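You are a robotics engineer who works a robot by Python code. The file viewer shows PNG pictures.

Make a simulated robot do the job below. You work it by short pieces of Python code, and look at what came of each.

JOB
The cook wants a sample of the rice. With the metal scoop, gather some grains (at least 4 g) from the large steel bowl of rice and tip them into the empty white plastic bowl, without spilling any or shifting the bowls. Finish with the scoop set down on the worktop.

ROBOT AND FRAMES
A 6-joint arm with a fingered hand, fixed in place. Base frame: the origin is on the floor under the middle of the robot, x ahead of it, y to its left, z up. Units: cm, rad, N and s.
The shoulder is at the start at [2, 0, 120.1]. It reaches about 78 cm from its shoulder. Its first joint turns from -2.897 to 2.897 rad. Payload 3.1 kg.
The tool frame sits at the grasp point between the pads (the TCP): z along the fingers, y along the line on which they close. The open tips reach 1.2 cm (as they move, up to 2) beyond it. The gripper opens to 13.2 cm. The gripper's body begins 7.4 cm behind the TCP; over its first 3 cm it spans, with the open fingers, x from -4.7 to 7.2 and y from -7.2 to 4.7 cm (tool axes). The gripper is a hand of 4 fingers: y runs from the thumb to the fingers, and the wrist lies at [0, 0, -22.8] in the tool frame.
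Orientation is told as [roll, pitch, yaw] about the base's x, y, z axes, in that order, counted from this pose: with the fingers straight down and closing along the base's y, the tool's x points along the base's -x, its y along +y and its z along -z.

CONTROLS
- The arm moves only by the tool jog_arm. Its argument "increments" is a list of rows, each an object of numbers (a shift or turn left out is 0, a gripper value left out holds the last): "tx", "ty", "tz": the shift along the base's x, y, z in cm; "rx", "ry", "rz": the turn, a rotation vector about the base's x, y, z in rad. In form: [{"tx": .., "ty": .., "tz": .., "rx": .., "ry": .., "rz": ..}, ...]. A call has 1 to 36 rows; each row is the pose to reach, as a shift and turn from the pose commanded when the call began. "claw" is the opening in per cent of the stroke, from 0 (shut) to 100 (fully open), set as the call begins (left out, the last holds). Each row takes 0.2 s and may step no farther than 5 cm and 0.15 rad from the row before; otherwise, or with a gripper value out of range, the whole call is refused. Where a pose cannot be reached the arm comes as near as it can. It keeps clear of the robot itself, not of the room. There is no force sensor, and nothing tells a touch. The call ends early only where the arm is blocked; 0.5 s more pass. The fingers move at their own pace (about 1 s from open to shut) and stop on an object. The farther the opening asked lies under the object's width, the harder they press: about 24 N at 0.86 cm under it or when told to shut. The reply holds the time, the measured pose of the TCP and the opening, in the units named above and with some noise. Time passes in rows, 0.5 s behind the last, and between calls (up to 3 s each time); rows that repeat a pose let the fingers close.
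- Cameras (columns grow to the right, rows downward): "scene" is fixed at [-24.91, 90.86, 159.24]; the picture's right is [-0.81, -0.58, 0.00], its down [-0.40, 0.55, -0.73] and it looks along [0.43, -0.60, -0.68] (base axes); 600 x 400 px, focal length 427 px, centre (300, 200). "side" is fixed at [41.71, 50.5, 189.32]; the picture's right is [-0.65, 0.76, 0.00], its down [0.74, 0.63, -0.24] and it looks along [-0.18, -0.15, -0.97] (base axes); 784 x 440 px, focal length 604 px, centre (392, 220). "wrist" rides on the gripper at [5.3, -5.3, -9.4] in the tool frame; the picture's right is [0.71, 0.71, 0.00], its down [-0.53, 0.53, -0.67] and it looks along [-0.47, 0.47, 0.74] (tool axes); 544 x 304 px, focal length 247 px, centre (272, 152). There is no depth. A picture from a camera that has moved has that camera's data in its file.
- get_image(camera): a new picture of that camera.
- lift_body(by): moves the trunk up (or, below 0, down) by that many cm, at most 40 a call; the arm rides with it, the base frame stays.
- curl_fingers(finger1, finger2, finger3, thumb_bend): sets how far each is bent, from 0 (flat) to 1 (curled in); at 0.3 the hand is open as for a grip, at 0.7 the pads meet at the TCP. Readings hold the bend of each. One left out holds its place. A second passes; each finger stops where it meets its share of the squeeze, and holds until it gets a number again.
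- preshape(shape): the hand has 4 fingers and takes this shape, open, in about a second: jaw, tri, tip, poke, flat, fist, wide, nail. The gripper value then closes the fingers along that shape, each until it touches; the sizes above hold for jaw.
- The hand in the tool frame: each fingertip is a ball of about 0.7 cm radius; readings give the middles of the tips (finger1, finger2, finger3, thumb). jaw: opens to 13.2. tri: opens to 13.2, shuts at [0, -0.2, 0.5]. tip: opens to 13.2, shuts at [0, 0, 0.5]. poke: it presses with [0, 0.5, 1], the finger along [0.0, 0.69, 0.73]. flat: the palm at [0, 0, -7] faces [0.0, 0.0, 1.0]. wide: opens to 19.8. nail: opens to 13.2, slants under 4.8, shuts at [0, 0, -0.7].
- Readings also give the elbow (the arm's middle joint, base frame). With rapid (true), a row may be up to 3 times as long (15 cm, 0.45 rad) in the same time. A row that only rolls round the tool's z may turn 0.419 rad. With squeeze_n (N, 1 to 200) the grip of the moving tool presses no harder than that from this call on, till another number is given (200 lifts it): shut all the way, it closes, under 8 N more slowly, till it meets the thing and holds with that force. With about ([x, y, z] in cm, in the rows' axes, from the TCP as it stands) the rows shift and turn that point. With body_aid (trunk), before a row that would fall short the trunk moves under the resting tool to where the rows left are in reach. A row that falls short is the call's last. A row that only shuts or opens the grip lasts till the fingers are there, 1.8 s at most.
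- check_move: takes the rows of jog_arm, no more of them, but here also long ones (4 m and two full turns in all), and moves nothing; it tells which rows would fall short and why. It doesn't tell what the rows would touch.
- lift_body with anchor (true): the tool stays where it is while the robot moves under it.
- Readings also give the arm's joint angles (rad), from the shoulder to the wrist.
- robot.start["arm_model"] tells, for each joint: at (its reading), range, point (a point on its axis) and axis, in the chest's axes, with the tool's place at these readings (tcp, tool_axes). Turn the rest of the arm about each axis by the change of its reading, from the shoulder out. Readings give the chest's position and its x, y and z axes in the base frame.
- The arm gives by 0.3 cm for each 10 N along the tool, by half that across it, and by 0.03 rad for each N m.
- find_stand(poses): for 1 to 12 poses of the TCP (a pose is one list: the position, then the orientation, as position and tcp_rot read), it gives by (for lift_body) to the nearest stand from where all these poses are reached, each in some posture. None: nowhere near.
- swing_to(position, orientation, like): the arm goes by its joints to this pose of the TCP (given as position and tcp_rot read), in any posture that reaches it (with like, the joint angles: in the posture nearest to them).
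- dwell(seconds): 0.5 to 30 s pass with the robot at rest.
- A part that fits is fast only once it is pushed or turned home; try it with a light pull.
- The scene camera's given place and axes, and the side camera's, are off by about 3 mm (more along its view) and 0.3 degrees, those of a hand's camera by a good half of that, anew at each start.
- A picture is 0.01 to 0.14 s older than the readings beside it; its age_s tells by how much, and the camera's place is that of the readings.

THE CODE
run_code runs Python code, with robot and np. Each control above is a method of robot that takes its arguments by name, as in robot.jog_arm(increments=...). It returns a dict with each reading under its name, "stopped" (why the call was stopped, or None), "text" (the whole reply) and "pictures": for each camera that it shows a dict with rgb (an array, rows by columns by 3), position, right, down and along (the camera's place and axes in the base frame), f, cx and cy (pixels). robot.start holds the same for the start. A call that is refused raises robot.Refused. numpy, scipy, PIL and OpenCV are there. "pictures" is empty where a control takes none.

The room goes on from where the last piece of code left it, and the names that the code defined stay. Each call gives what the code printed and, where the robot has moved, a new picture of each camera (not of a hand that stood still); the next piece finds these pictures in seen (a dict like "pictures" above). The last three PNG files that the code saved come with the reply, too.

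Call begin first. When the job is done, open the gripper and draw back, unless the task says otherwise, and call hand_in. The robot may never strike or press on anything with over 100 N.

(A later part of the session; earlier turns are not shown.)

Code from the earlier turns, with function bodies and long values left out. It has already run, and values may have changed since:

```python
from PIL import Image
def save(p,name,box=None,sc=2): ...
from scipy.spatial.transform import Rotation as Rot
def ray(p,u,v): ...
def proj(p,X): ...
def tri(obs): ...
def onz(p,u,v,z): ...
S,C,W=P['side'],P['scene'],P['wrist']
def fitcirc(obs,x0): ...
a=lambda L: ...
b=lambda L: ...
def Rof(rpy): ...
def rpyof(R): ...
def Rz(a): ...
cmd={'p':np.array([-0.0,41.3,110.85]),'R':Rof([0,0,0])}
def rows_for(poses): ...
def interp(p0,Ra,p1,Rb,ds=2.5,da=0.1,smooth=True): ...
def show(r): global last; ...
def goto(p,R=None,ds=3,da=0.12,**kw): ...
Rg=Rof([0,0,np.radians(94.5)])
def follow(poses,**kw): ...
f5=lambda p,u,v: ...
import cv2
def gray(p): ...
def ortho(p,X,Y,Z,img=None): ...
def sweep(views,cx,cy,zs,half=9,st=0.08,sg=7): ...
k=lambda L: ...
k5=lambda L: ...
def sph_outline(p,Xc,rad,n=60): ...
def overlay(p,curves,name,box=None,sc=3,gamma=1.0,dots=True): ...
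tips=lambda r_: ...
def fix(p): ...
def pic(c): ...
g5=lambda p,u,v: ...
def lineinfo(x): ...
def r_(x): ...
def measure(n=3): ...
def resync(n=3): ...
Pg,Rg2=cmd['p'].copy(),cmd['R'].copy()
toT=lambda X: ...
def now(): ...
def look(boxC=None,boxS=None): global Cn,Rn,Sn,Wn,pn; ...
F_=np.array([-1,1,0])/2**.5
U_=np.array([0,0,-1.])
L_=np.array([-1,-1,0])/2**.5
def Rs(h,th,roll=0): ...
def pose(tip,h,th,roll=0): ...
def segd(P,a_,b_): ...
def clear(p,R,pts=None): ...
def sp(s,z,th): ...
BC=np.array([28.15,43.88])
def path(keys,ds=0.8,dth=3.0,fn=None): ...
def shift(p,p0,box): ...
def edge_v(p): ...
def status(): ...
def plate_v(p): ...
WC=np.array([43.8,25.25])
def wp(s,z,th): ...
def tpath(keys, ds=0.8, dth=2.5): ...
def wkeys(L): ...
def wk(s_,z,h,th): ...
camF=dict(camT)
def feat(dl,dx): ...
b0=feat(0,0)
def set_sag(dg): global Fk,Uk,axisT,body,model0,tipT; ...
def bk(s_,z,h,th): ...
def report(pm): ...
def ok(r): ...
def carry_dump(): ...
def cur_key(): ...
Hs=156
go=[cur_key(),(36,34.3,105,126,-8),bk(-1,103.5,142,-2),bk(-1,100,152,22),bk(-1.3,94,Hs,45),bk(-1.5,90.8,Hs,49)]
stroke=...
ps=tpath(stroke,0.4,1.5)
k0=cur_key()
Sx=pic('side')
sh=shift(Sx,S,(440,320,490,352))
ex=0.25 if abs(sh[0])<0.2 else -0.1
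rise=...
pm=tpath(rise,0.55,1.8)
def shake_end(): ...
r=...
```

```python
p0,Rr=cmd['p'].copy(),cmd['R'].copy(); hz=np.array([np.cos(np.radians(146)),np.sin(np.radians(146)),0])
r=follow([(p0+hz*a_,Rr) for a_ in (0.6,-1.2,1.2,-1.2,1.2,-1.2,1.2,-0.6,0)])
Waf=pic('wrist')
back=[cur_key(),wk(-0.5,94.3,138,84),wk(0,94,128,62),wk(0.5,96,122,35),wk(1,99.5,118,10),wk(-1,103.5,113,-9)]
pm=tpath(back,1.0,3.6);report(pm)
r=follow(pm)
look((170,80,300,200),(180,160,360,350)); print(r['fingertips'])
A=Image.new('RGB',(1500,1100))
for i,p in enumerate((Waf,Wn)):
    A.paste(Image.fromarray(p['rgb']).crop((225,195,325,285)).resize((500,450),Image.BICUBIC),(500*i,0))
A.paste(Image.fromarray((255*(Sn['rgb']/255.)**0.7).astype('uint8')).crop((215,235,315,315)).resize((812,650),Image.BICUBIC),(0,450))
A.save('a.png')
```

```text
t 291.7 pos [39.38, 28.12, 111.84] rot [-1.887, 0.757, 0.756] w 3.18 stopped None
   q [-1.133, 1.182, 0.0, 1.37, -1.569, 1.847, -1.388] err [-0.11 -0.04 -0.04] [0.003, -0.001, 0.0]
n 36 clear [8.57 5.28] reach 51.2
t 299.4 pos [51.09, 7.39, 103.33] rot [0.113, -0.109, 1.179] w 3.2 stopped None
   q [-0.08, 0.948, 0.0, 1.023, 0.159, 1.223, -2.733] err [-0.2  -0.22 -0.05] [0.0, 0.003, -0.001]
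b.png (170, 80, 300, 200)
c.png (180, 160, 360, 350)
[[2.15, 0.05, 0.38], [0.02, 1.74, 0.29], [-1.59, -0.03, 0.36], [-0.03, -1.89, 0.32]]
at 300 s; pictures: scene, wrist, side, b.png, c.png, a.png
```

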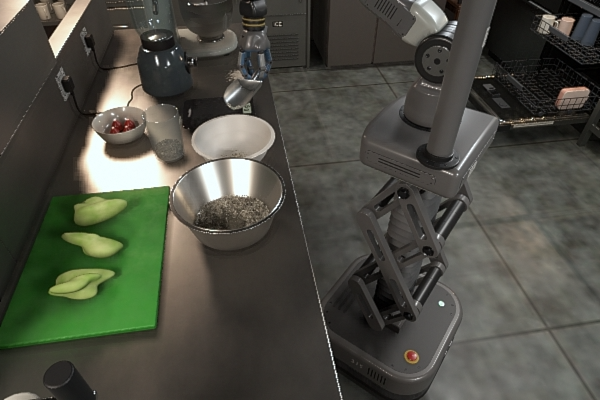

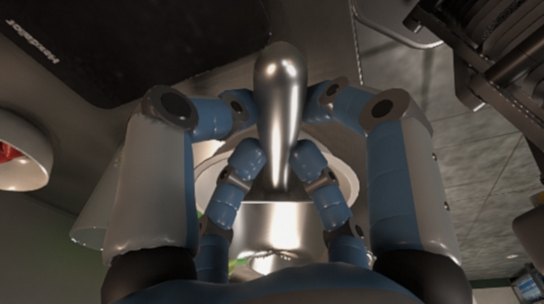

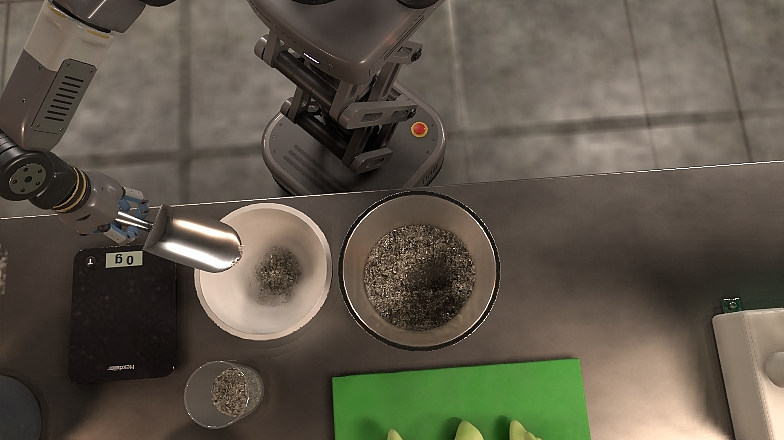

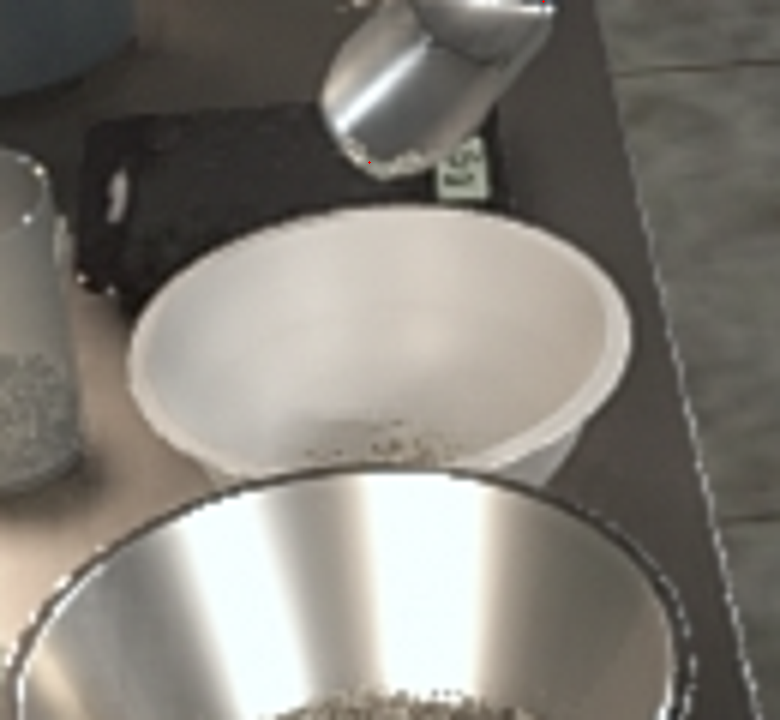

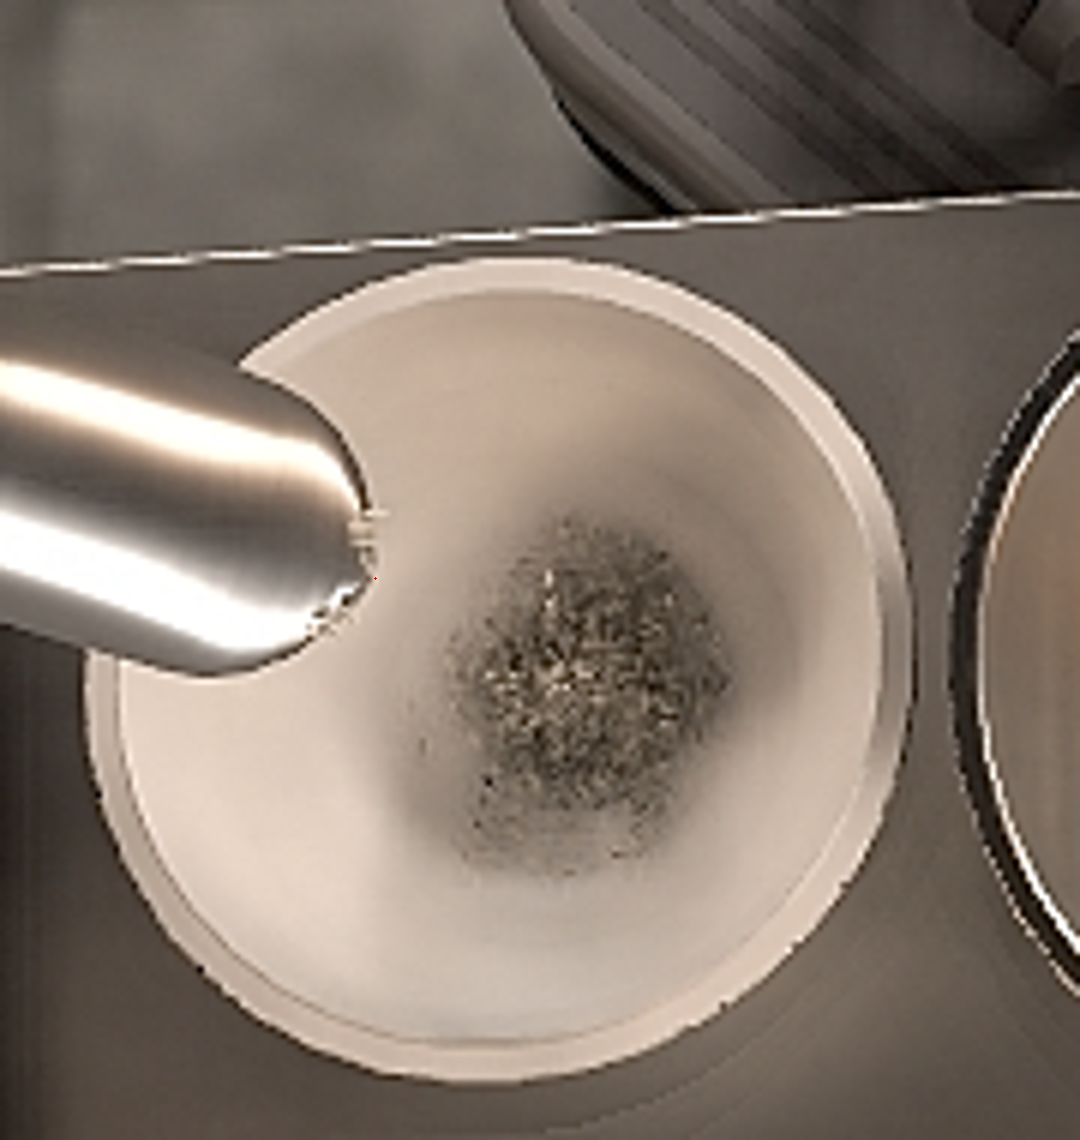

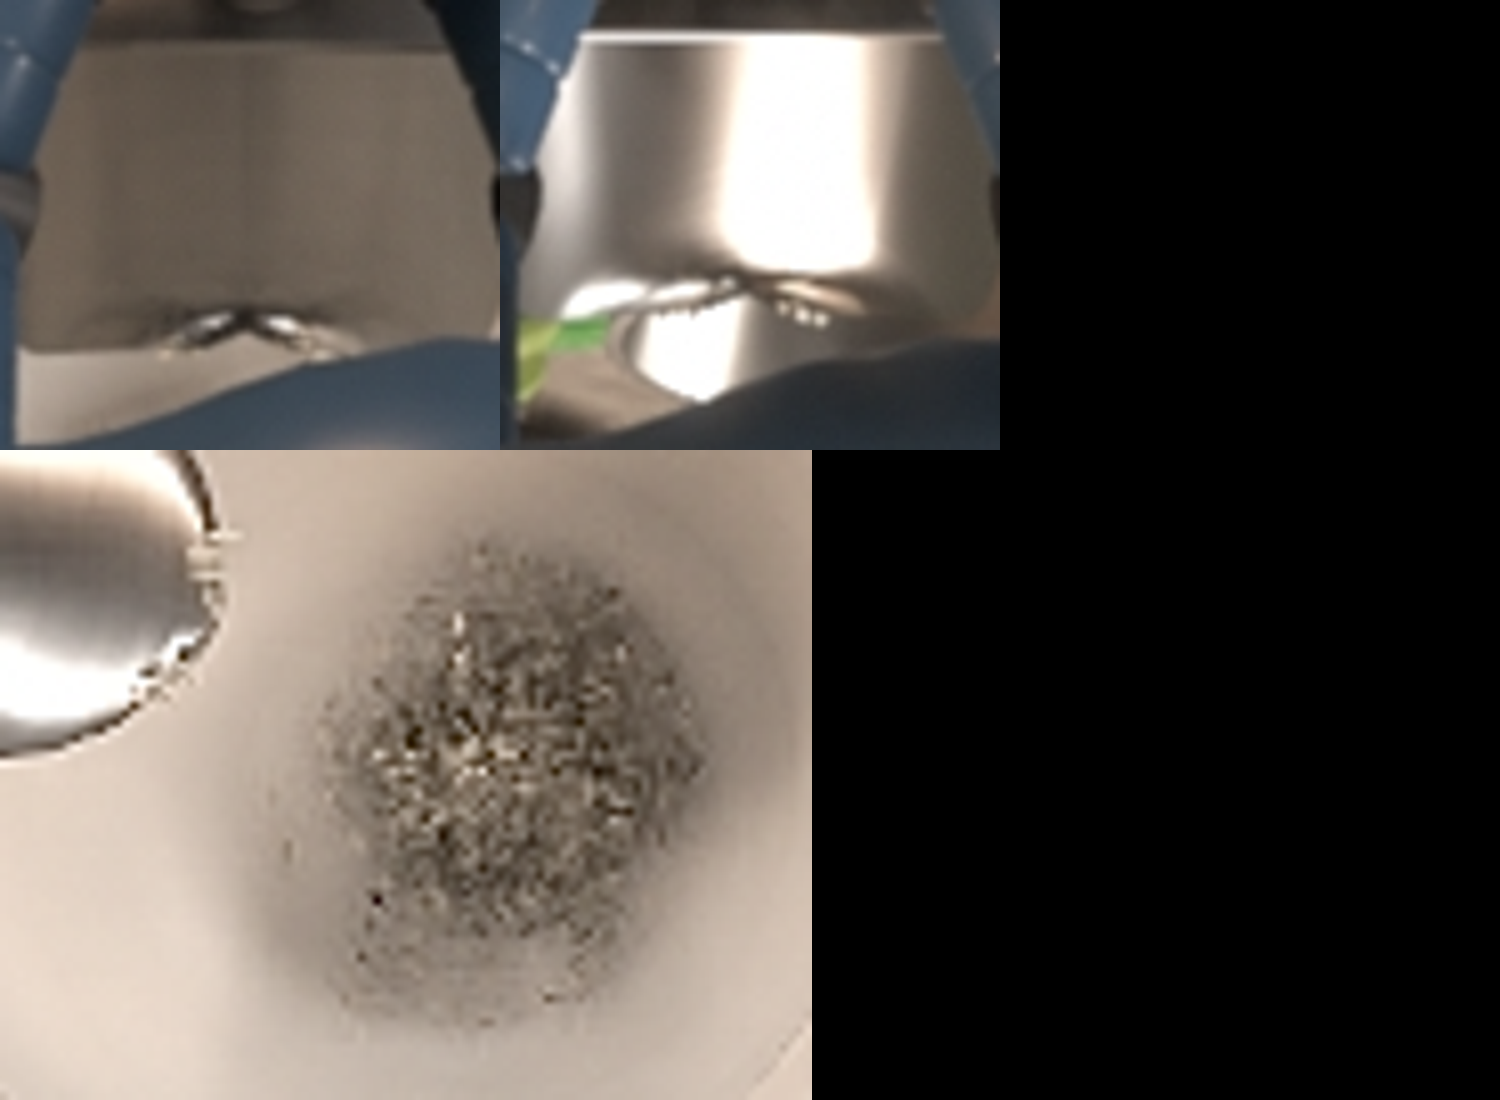

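```python
for dl,dx in ((-6.5,-0.3),(-7.3,-0.3),(-8,-0.2),(-8.5,-0.15)):
    x=feat(dl,dx);print(dl,dx,round(x[0]-b0[0],2),round(x[1]-b0[1],2),proj(camF,x[2]))
sg=7.5;set_sag(sg)
Rm=Rot.from_rotvec(-L_*np.radians(sg)).as_matrix(); c0=-0.45*U_
Rput=Rg2@Rm.T
Pput=Pg+Rg2@c0-Rput@(c0-0.25*F_)+np.array([0.35,0.35,0])
print(Pput,rpyof(Rput))
go=[cur_key(),(36,34.3,105.5,124,-7),bk(2,105.5,136,-6),(11,54,105.3,141,-5),(-1,60,105,141,-4)]
pm=tpath(go,1.8,3.5);report(pm);print(pm[-1][0])
seq=pm+interp(*pm[-1],Pput+[0,0,9],Rput,2,0.06)
print(robot.check_move(increments=rows_for(seq[::2]+[(Pput,Rput)]))['text'])
r=follow(seq)
if ok(r): r=goto(Pput+[0,0,1.2],Rput,ds=1.5)
look((220,200,360,390),(490,130,670,280)); print(r['fingertips'])
```

```text
-6.5 -0.3 -9.37 -4.69 [[274.41 234.34]]
-7.3 -0.3 -10.17 -4.1 [[274.4  232.02]]
-8 -0.2 -9.87 -0.6 [[274.38 230.47]]
-8.5 -0.15 -9.88 1.26 [[274.37 229.28]]
[ 8.39 52.88 91.07] [-0.13 -0.15  1.71]
n 37 clear [5.55 5.64] reach 51.1
[ 13.08  48.6  106.47]
every row is in reach
fingertips at the last pose, as now bent (base frame): [[8.6, 50.7, 90.3], [6.7, 52.6, 90.5], [8.1, 54.3, 90.8], [10.2, 53.0, 90.9]]
t 308.9 pos [13.36, 48.48, 106.27] rot [0.067, -0.066, 1.673] w 3.21 stopped None
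   q [-1.3, 0.817, 0.0, 1.148, 0.096, 1.141, -1.983] err [-0.04  0.04 -0.2 ] [0.002, 0.004, -0.0]
t 311.0 pos [8.29, 52.59, 100.02] rot [-0.127, -0.154, 1.713] w 3.1 stopped None
   q [-1.491, 0.925, 0.0, 1.199, -0.12, 0.843, -1.71] err [-0.1  -0.29 -0.05] [-0.0, 0.001, -0.001]
t 313.1 pos [8.24, 52.63, 92.16] rot [-0.126, -0.151, 1.709] w 3.08 stopped None
   q [-1.491, 1.098, 0.0, 1.182, -0.14, 0.689, -1.681] err [-0.15 -0.25 -0.11] [-0.003, 0.002, -0.005]
b.png (220, 200, 360, 390)
c.png (490, 130, 670, 280)
[[2.15, 0.05, 0.38], [0.02, 1.74, 0.29], [-1.59, -0.03, 0.36], [-0.05, -1.89, 0.34]]
at 314 s; pictures: scene, wrist, side, a.png, b.png, c.png
```

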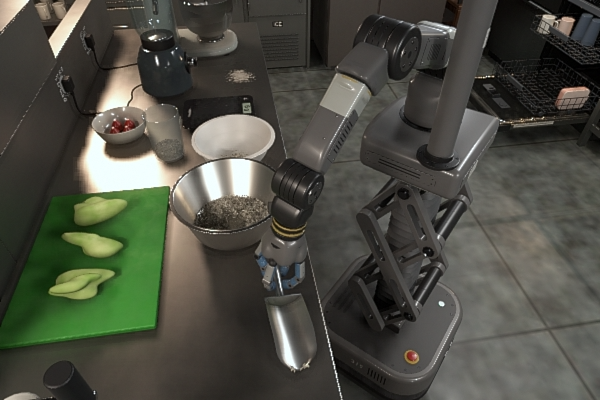

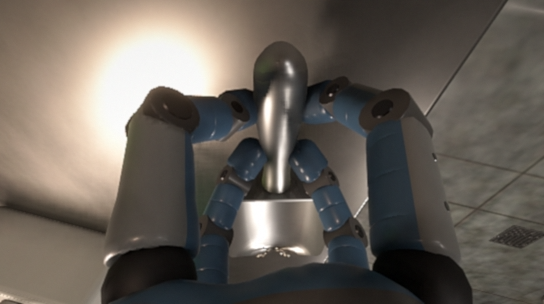

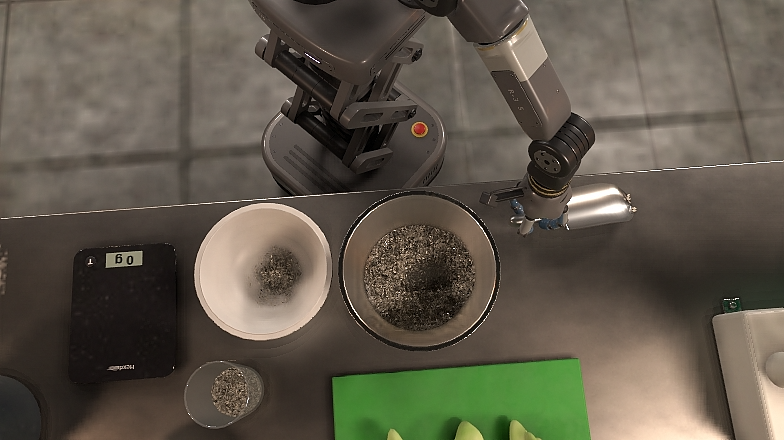

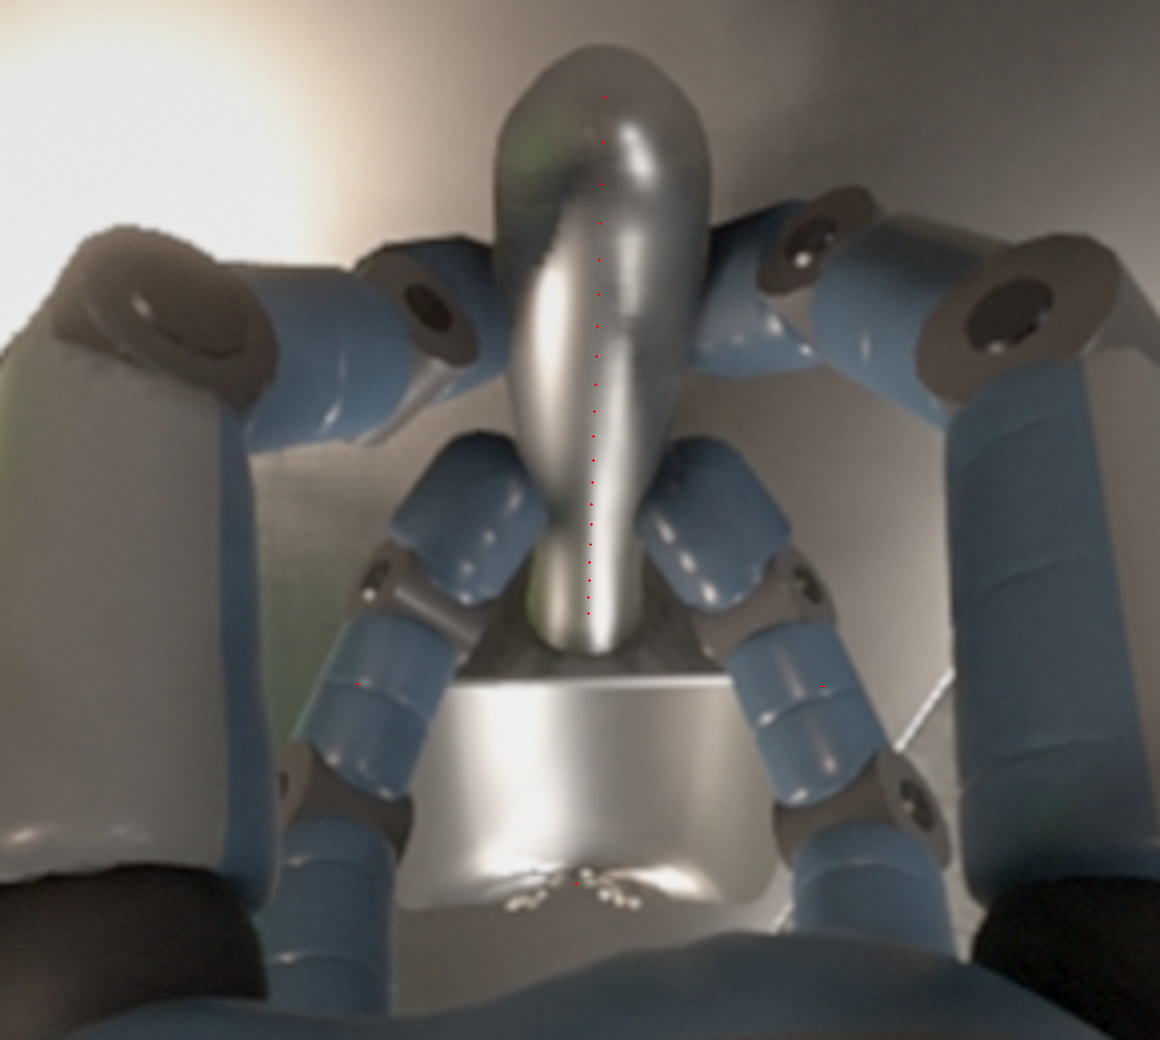

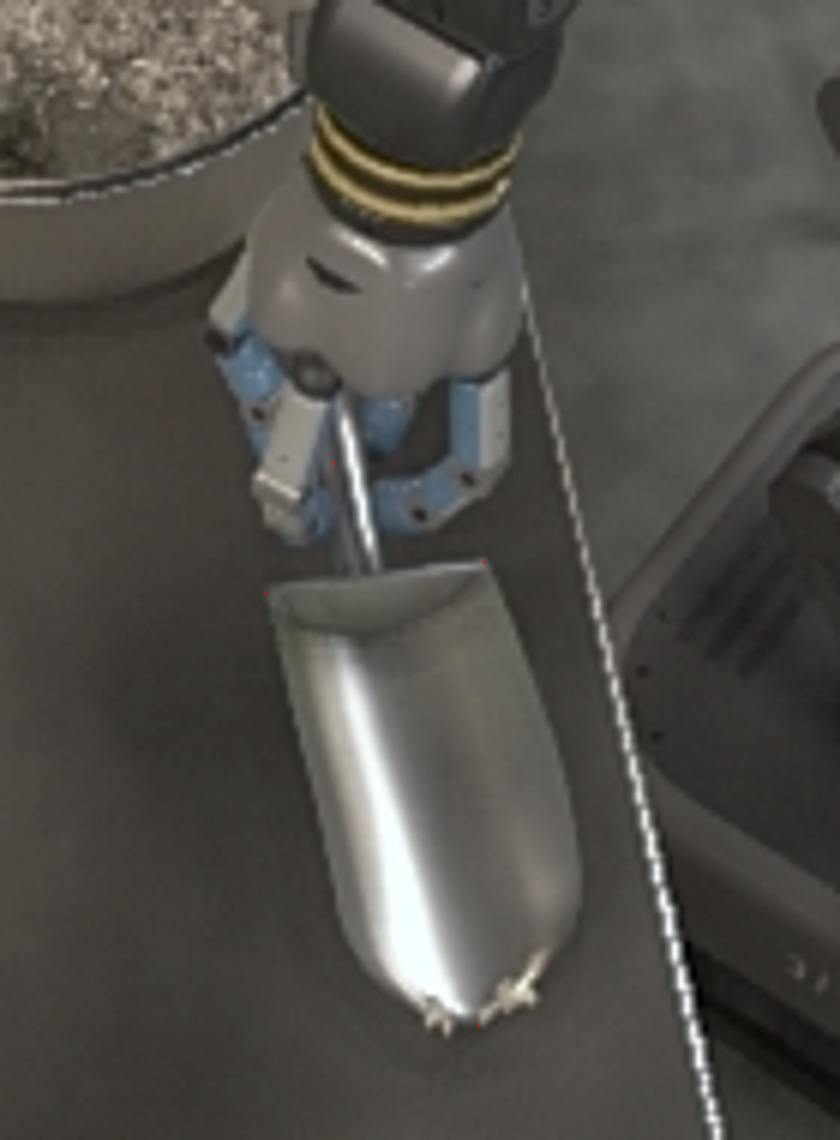

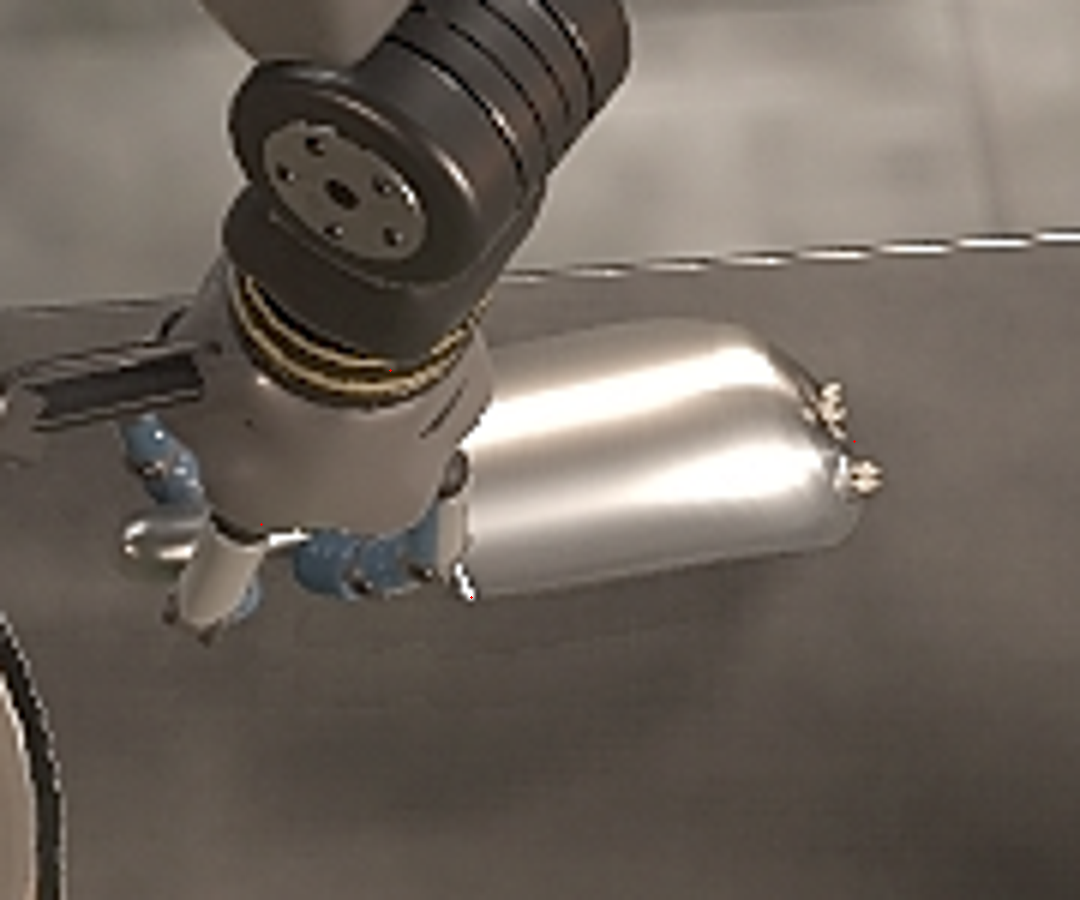

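```python
sg=9.0;set_sag(sg)
Rm=Rot.from_rotvec(-L_*np.radians(sg)).as_matrix()
Rput=Rg2@Rm.T
Pput=Pg+Rg2@c0-Rput@(c0-0.3*F_)+np.array([0.55,0.6,0])+1.1*np.array([-0.78,0.63,0])+[0,0,0.05]
print(Pput,clear(Pput,Rput))
r=follow(interp(cmd['p'],cmd['R'],Pput+[0,0,0.9],Rput,0.6,0.02)+interp(Pput+[0,0,0.9],Rput,Pput,Rput,0.25,0.02))
Wp=pic('wrist');Cp=pic('scene')
r=robot.jog_arm(increments=[{'tx':0}]*3,squeeze_n=3); show(r)
r=robot.jog_arm(increments=[{'tx':0}]*4,claw=28); show(r)
r=robot.jog_arm(increments=[{'tx':0}]*4,claw=40); show(r)
Wq=pic('wrist');Cq=pic('scene')
overlay(Wp,[],'a.png',(130,30,420,290),3,0.7);overlay(Wq,[],'b.png',(130,30,420,290),3,0.7);overlay(Cq,[],'c.png',(220,200,360,390),6,0.8)
```

```text
[ 7.7  53.84 91.13] (np.float64(0.69), np.float64(24.75))
t 316.6 pos [7.69, 53.58, 91.04] rot [-0.114, -0.173, 1.714] w 3.13 stopped None
   q [-1.497, 1.148, 0.0, 1.121, -0.119, 0.681, -1.691] err [-0.01 -0.26 -0.09] [0.001, -0.004, -0.003]
t 317.7 pos [7.75, 53.66, 91.15] rot [-0.111, -0.176, 1.713] w 3.09 stopped None
   q [-1.497, 1.145, 0.0, 1.126, -0.113, 0.677, -1.696] err [ 0.05 -0.18  0.02] [0.004, -0.001, -0.003]
t 319.1 pos [7.77, 53.64, 91.14] rot [-0.111, -0.174, 1.713] w 3.58 stopped None
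   q [-1.497, 1.145, 0.0, 1.124, -0.115, 0.679, -1.695] err [ 0.07 -0.2   0.01] [0.002, -0.001, -0.003]
t 320.6 pos [7.76, 53.64, 91.14] rot [-0.111, -0.174, 1.713] w 5.27 stopped None
   q [-1.497, 1.145, 0.0, 1.124, -0.115, 0.679, -1.695] err [ 0.06 -0.2   0.01] [0.002, -0.001, -0.003]
at 321 s; pictures: scene, wrist, side, a.png, b.png, c.png
```

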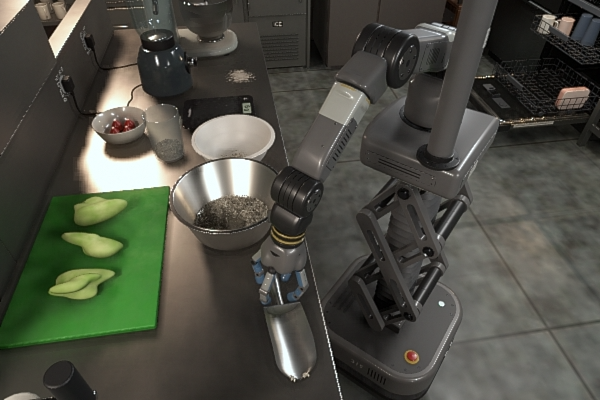

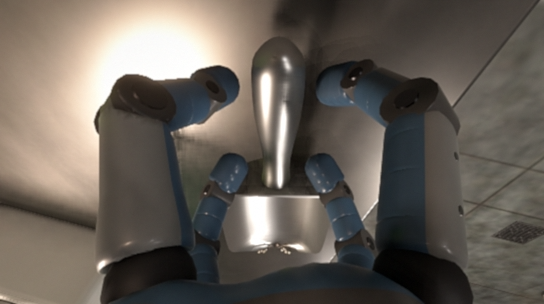

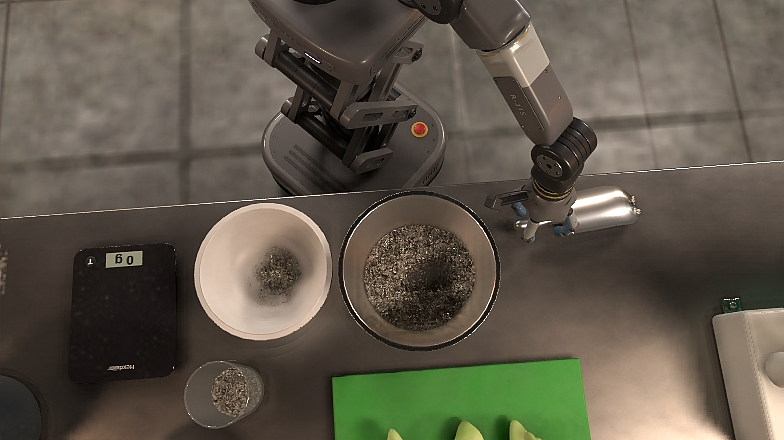

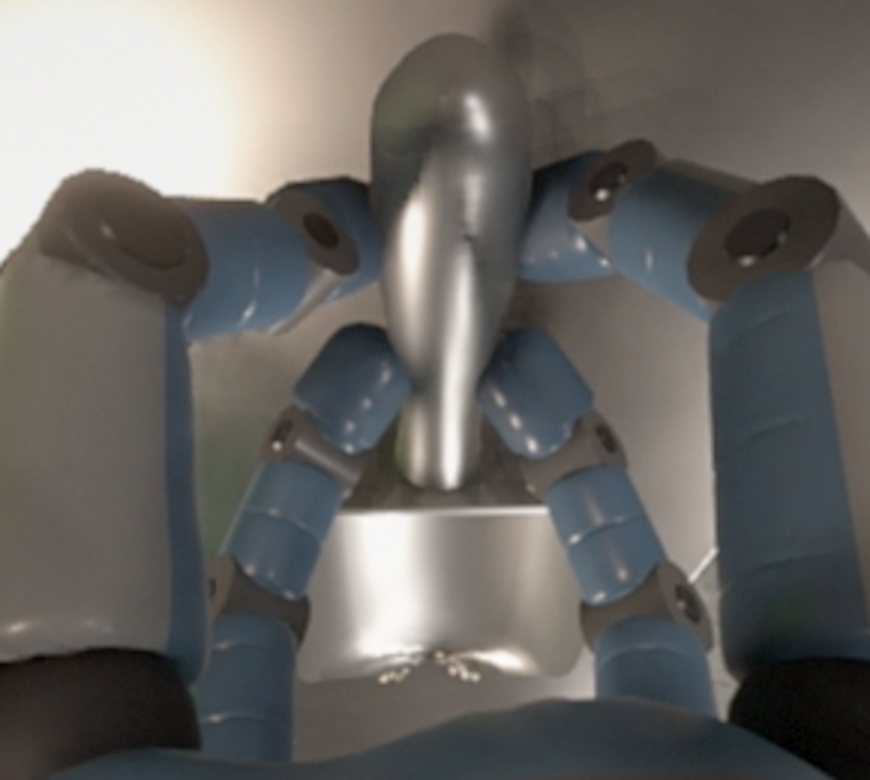

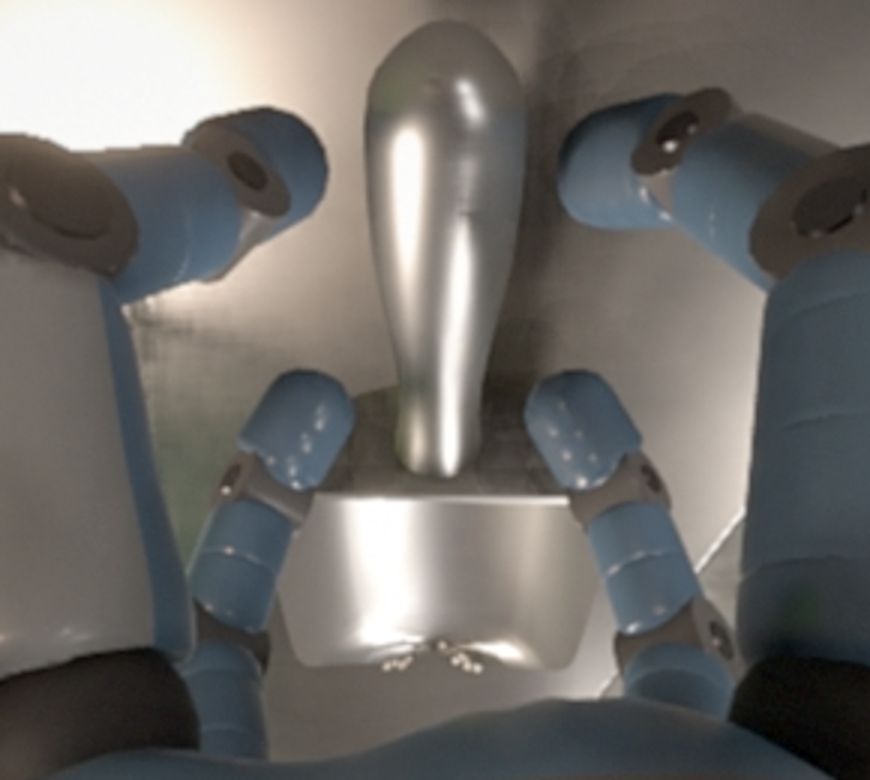

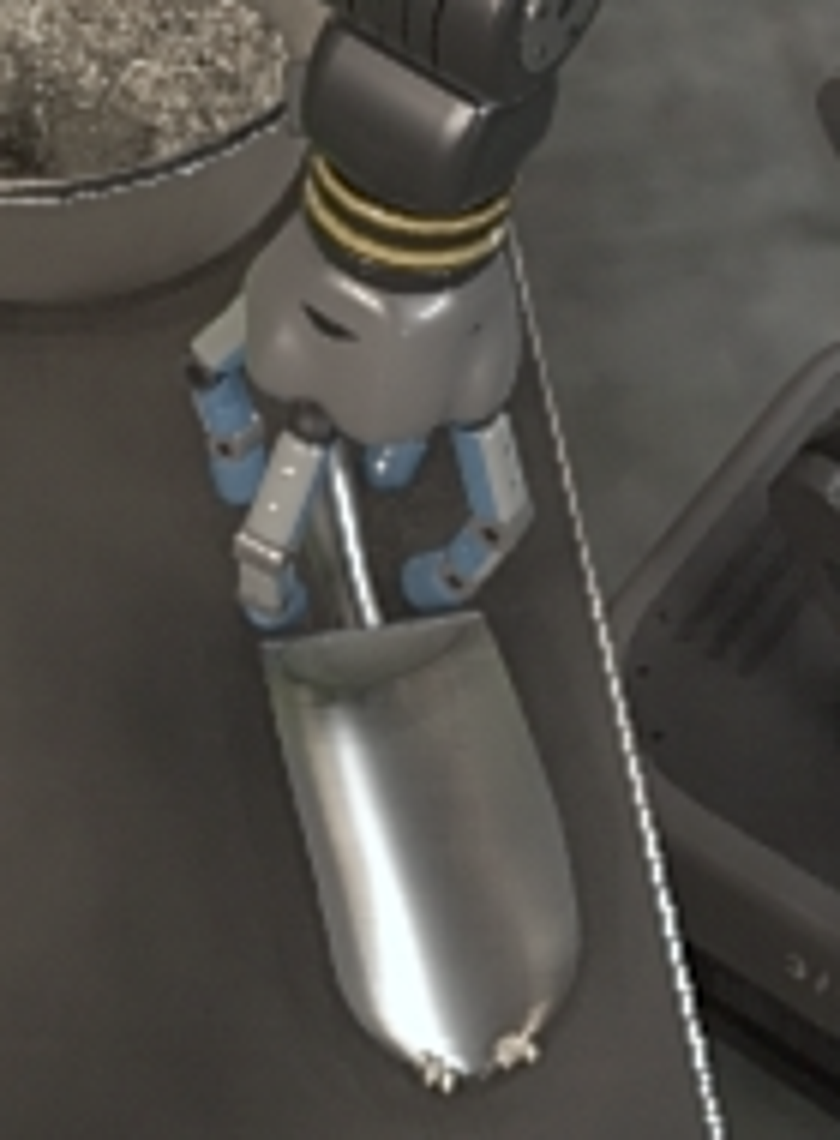

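```python
upv=-cmd['R'][:,2]
r=goto(cmd['p']+upv*7,ds=1.5)
r=goto([8.5,51.5,101],Rg,claw=100,squeeze_n=200); robot.dwell(seconds=0.5); V1=pic('wrist')
r=goto([10,49,107],Rg)
r=goto([28,38,107],Rs(135,-6.4))
Rv=Rs(120,20)
# camera looking nearly straight down into the white bowl
pv=np.array([WC[0],WC[1],100.5])-np.array([np.cos(np.radians(120)),np.sin(np.radians(120)),0])*1.5
print(robot.check_move(increments=rows_for([(pv+[0,0,6],Rv),(pv,Rv)]))['text'])
r=goto(pv+[0,0,6],Rv); V2=pic('wrist')
overlay(V1,[],'a.png',(170,20,390,230),5,0.7); overlay(V2,[],'b.png',None,2.5,0.8)
```

```text
t 322.2 pos [6.96, 52.31, 97.81] rot [-0.111, -0.174, 1.713] w 5.27 stopped None
   q [-1.508, 0.937, 0.0, 1.269, -0.11, 0.744, -1.693] err [-0.15 -0.24 -0.17] [0.002, -0.001, -0.003]
t 323.3 pos [8.6, 51.27, 100.97] rot [-0.003, -0.004, 1.648] w 13.21 stopped None
   q [-1.447, 1.019, 0.0, 0.967, -0.003, 1.15, -1.77] err [ 0.1  -0.23 -0.03] [0.004, -0.003, -0.001]
t 325.1 pos [9.94, 48.68, 107.06] rot [-0.001, 0.0, 1.648] w 13.21 stopped None
   q [-1.408, 0.836, 0.0, 1.082, 0.002, 1.222, -1.81] err [-0.06 -0.32  0.06] [0.0, -0.001, -0.001]
t 327.8 pos [27.92, 37.84, 106.91] rot [0.114, -0.114, 1.559] w 13.21 stopped None
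   q [-0.888, 0.668, 0.0, 1.407, 0.183, 1.054, -2.339] err [-0.08 -0.16 -0.09] [0.003, 0.002, -0.005]
every row is in reach
fingertips at the last pose, as now bent (base frame): [[42.5, 16.8, 101.4], [37.6, 25.4, 98.4], [46.6, 30.5, 98.4], [51.5, 21.9, 101.5]]
t 330.4 pos [44.53, 23.77, 106.41] rot [-0.214, 0.214, 1.281] w 13.21 stopped None
   q [-0.646, 0.843, 0.0, 1.133, -0.319, 1.223, -2.112] err [-0.02 -0.18 -0.09] [0.0, 0.004, -0.005]
at 330 s; pictures: scene, wrist, side, a.png, b.png
```

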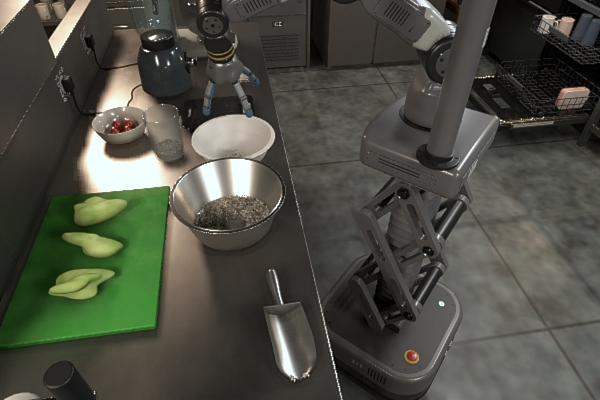

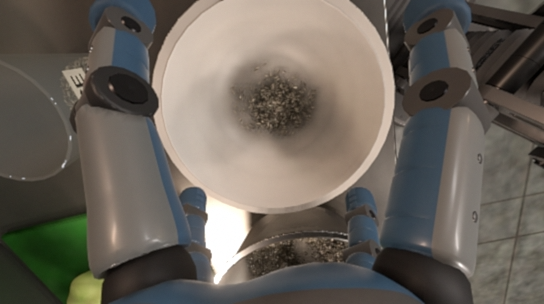

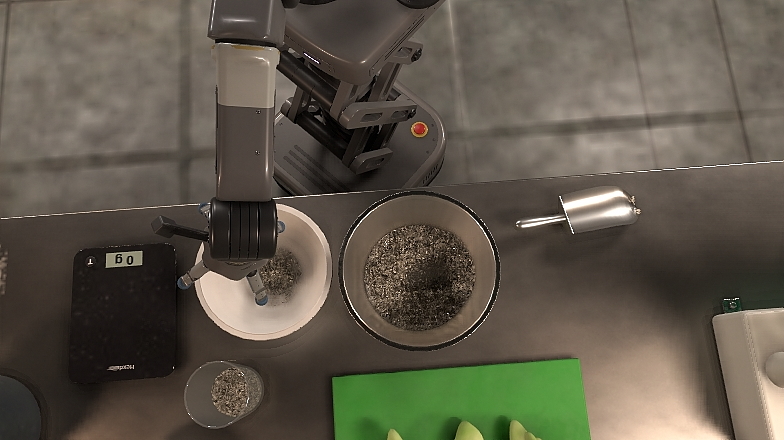

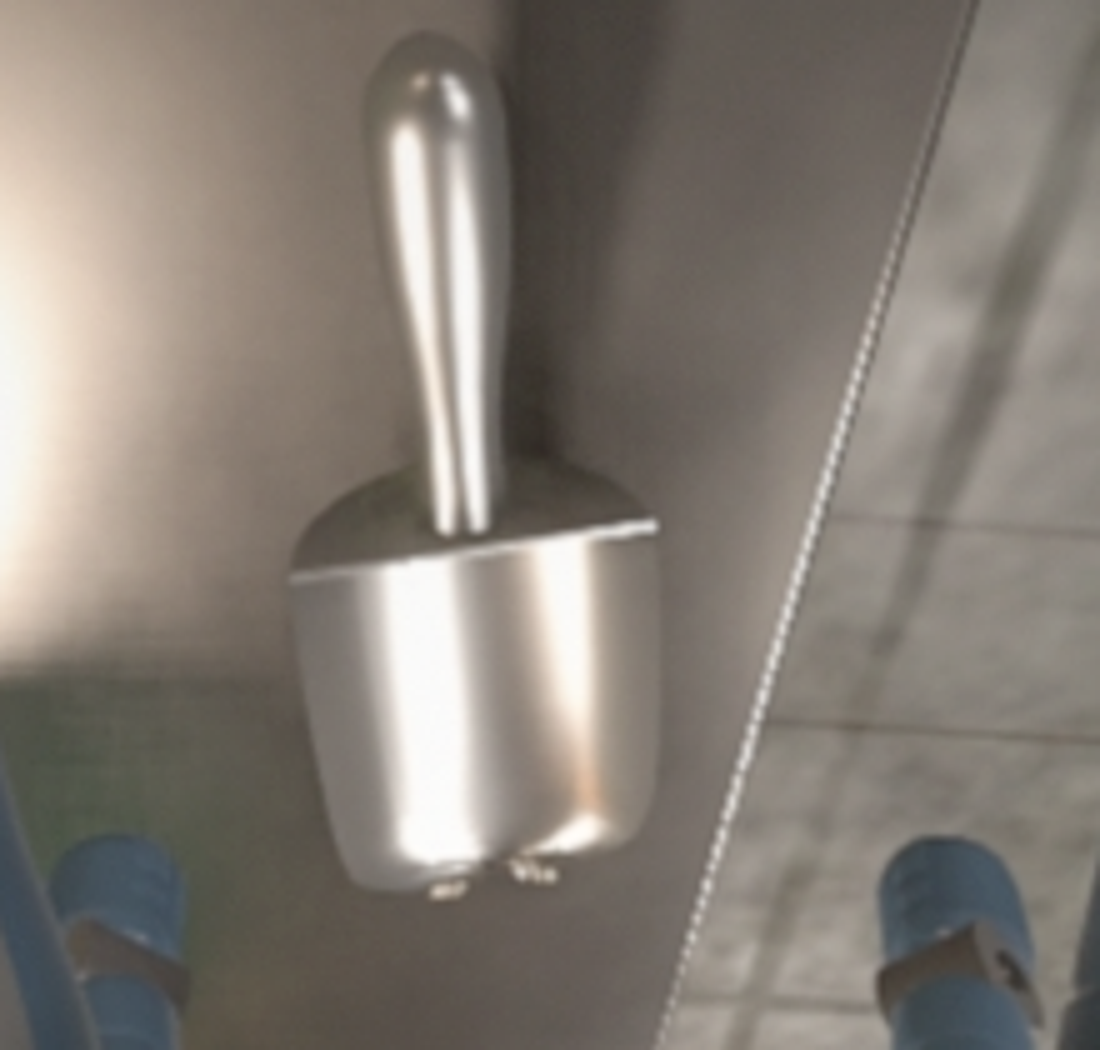

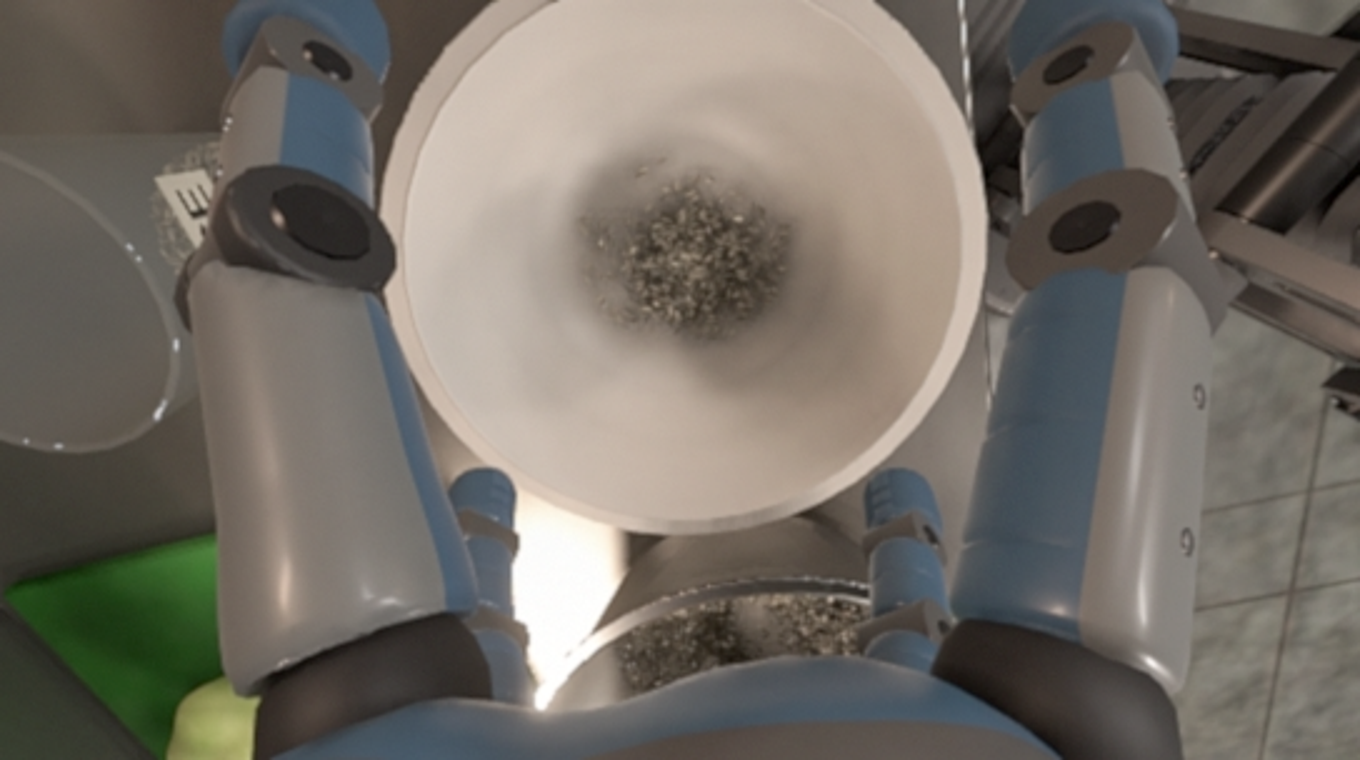

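```python
lat=np.array([np.sin(np.radians(120)),-np.cos(np.radians(120)),0])
r=goto(pv+[0,0,-2],Rv,ds=2); robot.dwell(seconds=0.5); V3=pic('wrist')
r=goto(pv+[0,0,0]+lat*2.5,Rv,ds=2); robot.dwell(seconds=0.5); V4=pic('wrist')
r=goto(pv+[0,0,0]-lat*2.5,Rv,ds=2); robot.dwell(seconds=0.5); V5=pic('wrist')
r=goto(pv+[0,0,6],Rv,ds=2)
Xg,Yg=np.meshgrid(np.arange(WC[0]-6,WC[0]+6,0.01),np.arange(WC[1]-6,WC[1]+6,0.01))
uv=proj(V3,np.c_[Xg.ravel(),Yg.ravel(),np.full(Xg.size,88.4)]).astype(np.float32)
im=cv2.remap((255*(V3['rgb']/255.)**0.75).astype('uint8'),uv[:,0].reshape(Xg.shape)-.5,uv[:,1].reshape(Xg.shape)-.5,cv2.INTER_CUBIC)
for i in range(0,1200,100): cv2.line(im,(i,0),(i,15),(255,0,0),2);cv2.line(im,(0,i),(15,i),(255,0,0),2)
Image.fromarray(im).save('a.png')
X,Y,Z,Q=sweep([V4,V5],WC[0],WC[1],np.arange(86.5,91,0.05),half=5,sg=5)
np.set_printoptions(precision=1)
for i in range(5,len(Y),10): print(round(Y[i,0],1),np.where(Q[i,5::10]>0.4,Z[i,5::10],0))
np.set_printoptions(precision=2)
```

```text
t 332.1 pos [44.37, 23.85, 98.29] rot [-0.218, 0.214, 1.281] w 13.21 stopped None
   q [-0.649, 0.976, 0.0, 1.196, -0.349, 1.038, -2.037] err [-0.18 -0.1  -0.21] [-0.001, 0.0, -0.005]
t 333.6 pos [46.72, 25.04, 100.45] rot [-0.216, 0.214, 1.283] w 13.21 stopped None
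   q [-0.641, 1.052, 0.0, 0.96, -0.323, 1.187, -2.105] err [ 0.   -0.16 -0.05] [-0.0, 0.002, -0.003]
t 335.2 pos [41.97, 22.76, 100.48] rot [-0.218, 0.212, 1.281] w 13.21 stopped None
   q [-0.661, 0.84, 0.0, 1.379, -0.358, 0.995, -2.007] err [-0.41  0.06 -0.02] [0.001, -0.0, -0.005]
t 337.2 pos [44.46, 23.88, 106.45] rot [-0.216, 0.214, 1.283] w 13.21 stopped None
   q [-0.649, 0.848, 0.0, 1.126, -0.318, 1.225, -2.11] err [-0.09 -0.07 -0.05] [-0.0, 0.002, -0.003]
20.6 [90.9 86.5 90.9 88.4 88.4 88.5 89.  89.4 90.9  0.   0.   0. ]
21.4 [ 0.   0.   0.   0.  87.9 88.2 88.5 89.2  0.   0.   0.   0. ]
22.2 [87.7 88.4 88.2 88.3 88.  87.9 88.2 88.5 88.7 88.7  0.   0. ]
23.0 [88.3 88.3 88.4 88.4 89.1 88.6 88.5 88.3 88.3 88.5 89.1 89. ]
23.8 [88.6 88.6 88.5 88.6 88.8 88.9 88.8 88.8 88.2 88.  88.5 88.7]
24.6 [88.4 88.5 88.8 88.8 88.9 89.1 89.1 88.8 88.7  0.   0.  89.1]
25.4 [88.2 88.6 89.  89.  89.1 89.3 89.1 88.8 88.7  0.   0.  88.3]
26.2 [88.2 88.6 89.  89.2 89.  89.3 89.3 88.9 88.6 88.4 88.7 88.9]
27.0 [88.6 88.5 88.8 89.1 89.4 89.2 89.  88.8 88.6 88.5 88.5 88.5]
27.8 [88.6 88.4 88.6 88.8 89.  88.8 88.6 88.6 88.5 88.4 86.7  0. ]
28.6 [88.  88.3 88.4 88.7 88.7 88.7 88.7 88.5 88.5 88.5 88.4  0. ]
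29.4 [87.2 87.6  0.  88.3  0.  88.4 88.7 88.3 88.5 88.4 88.1  0. ]
at 337 s; pictures: scene, wrist, side, a.png
```

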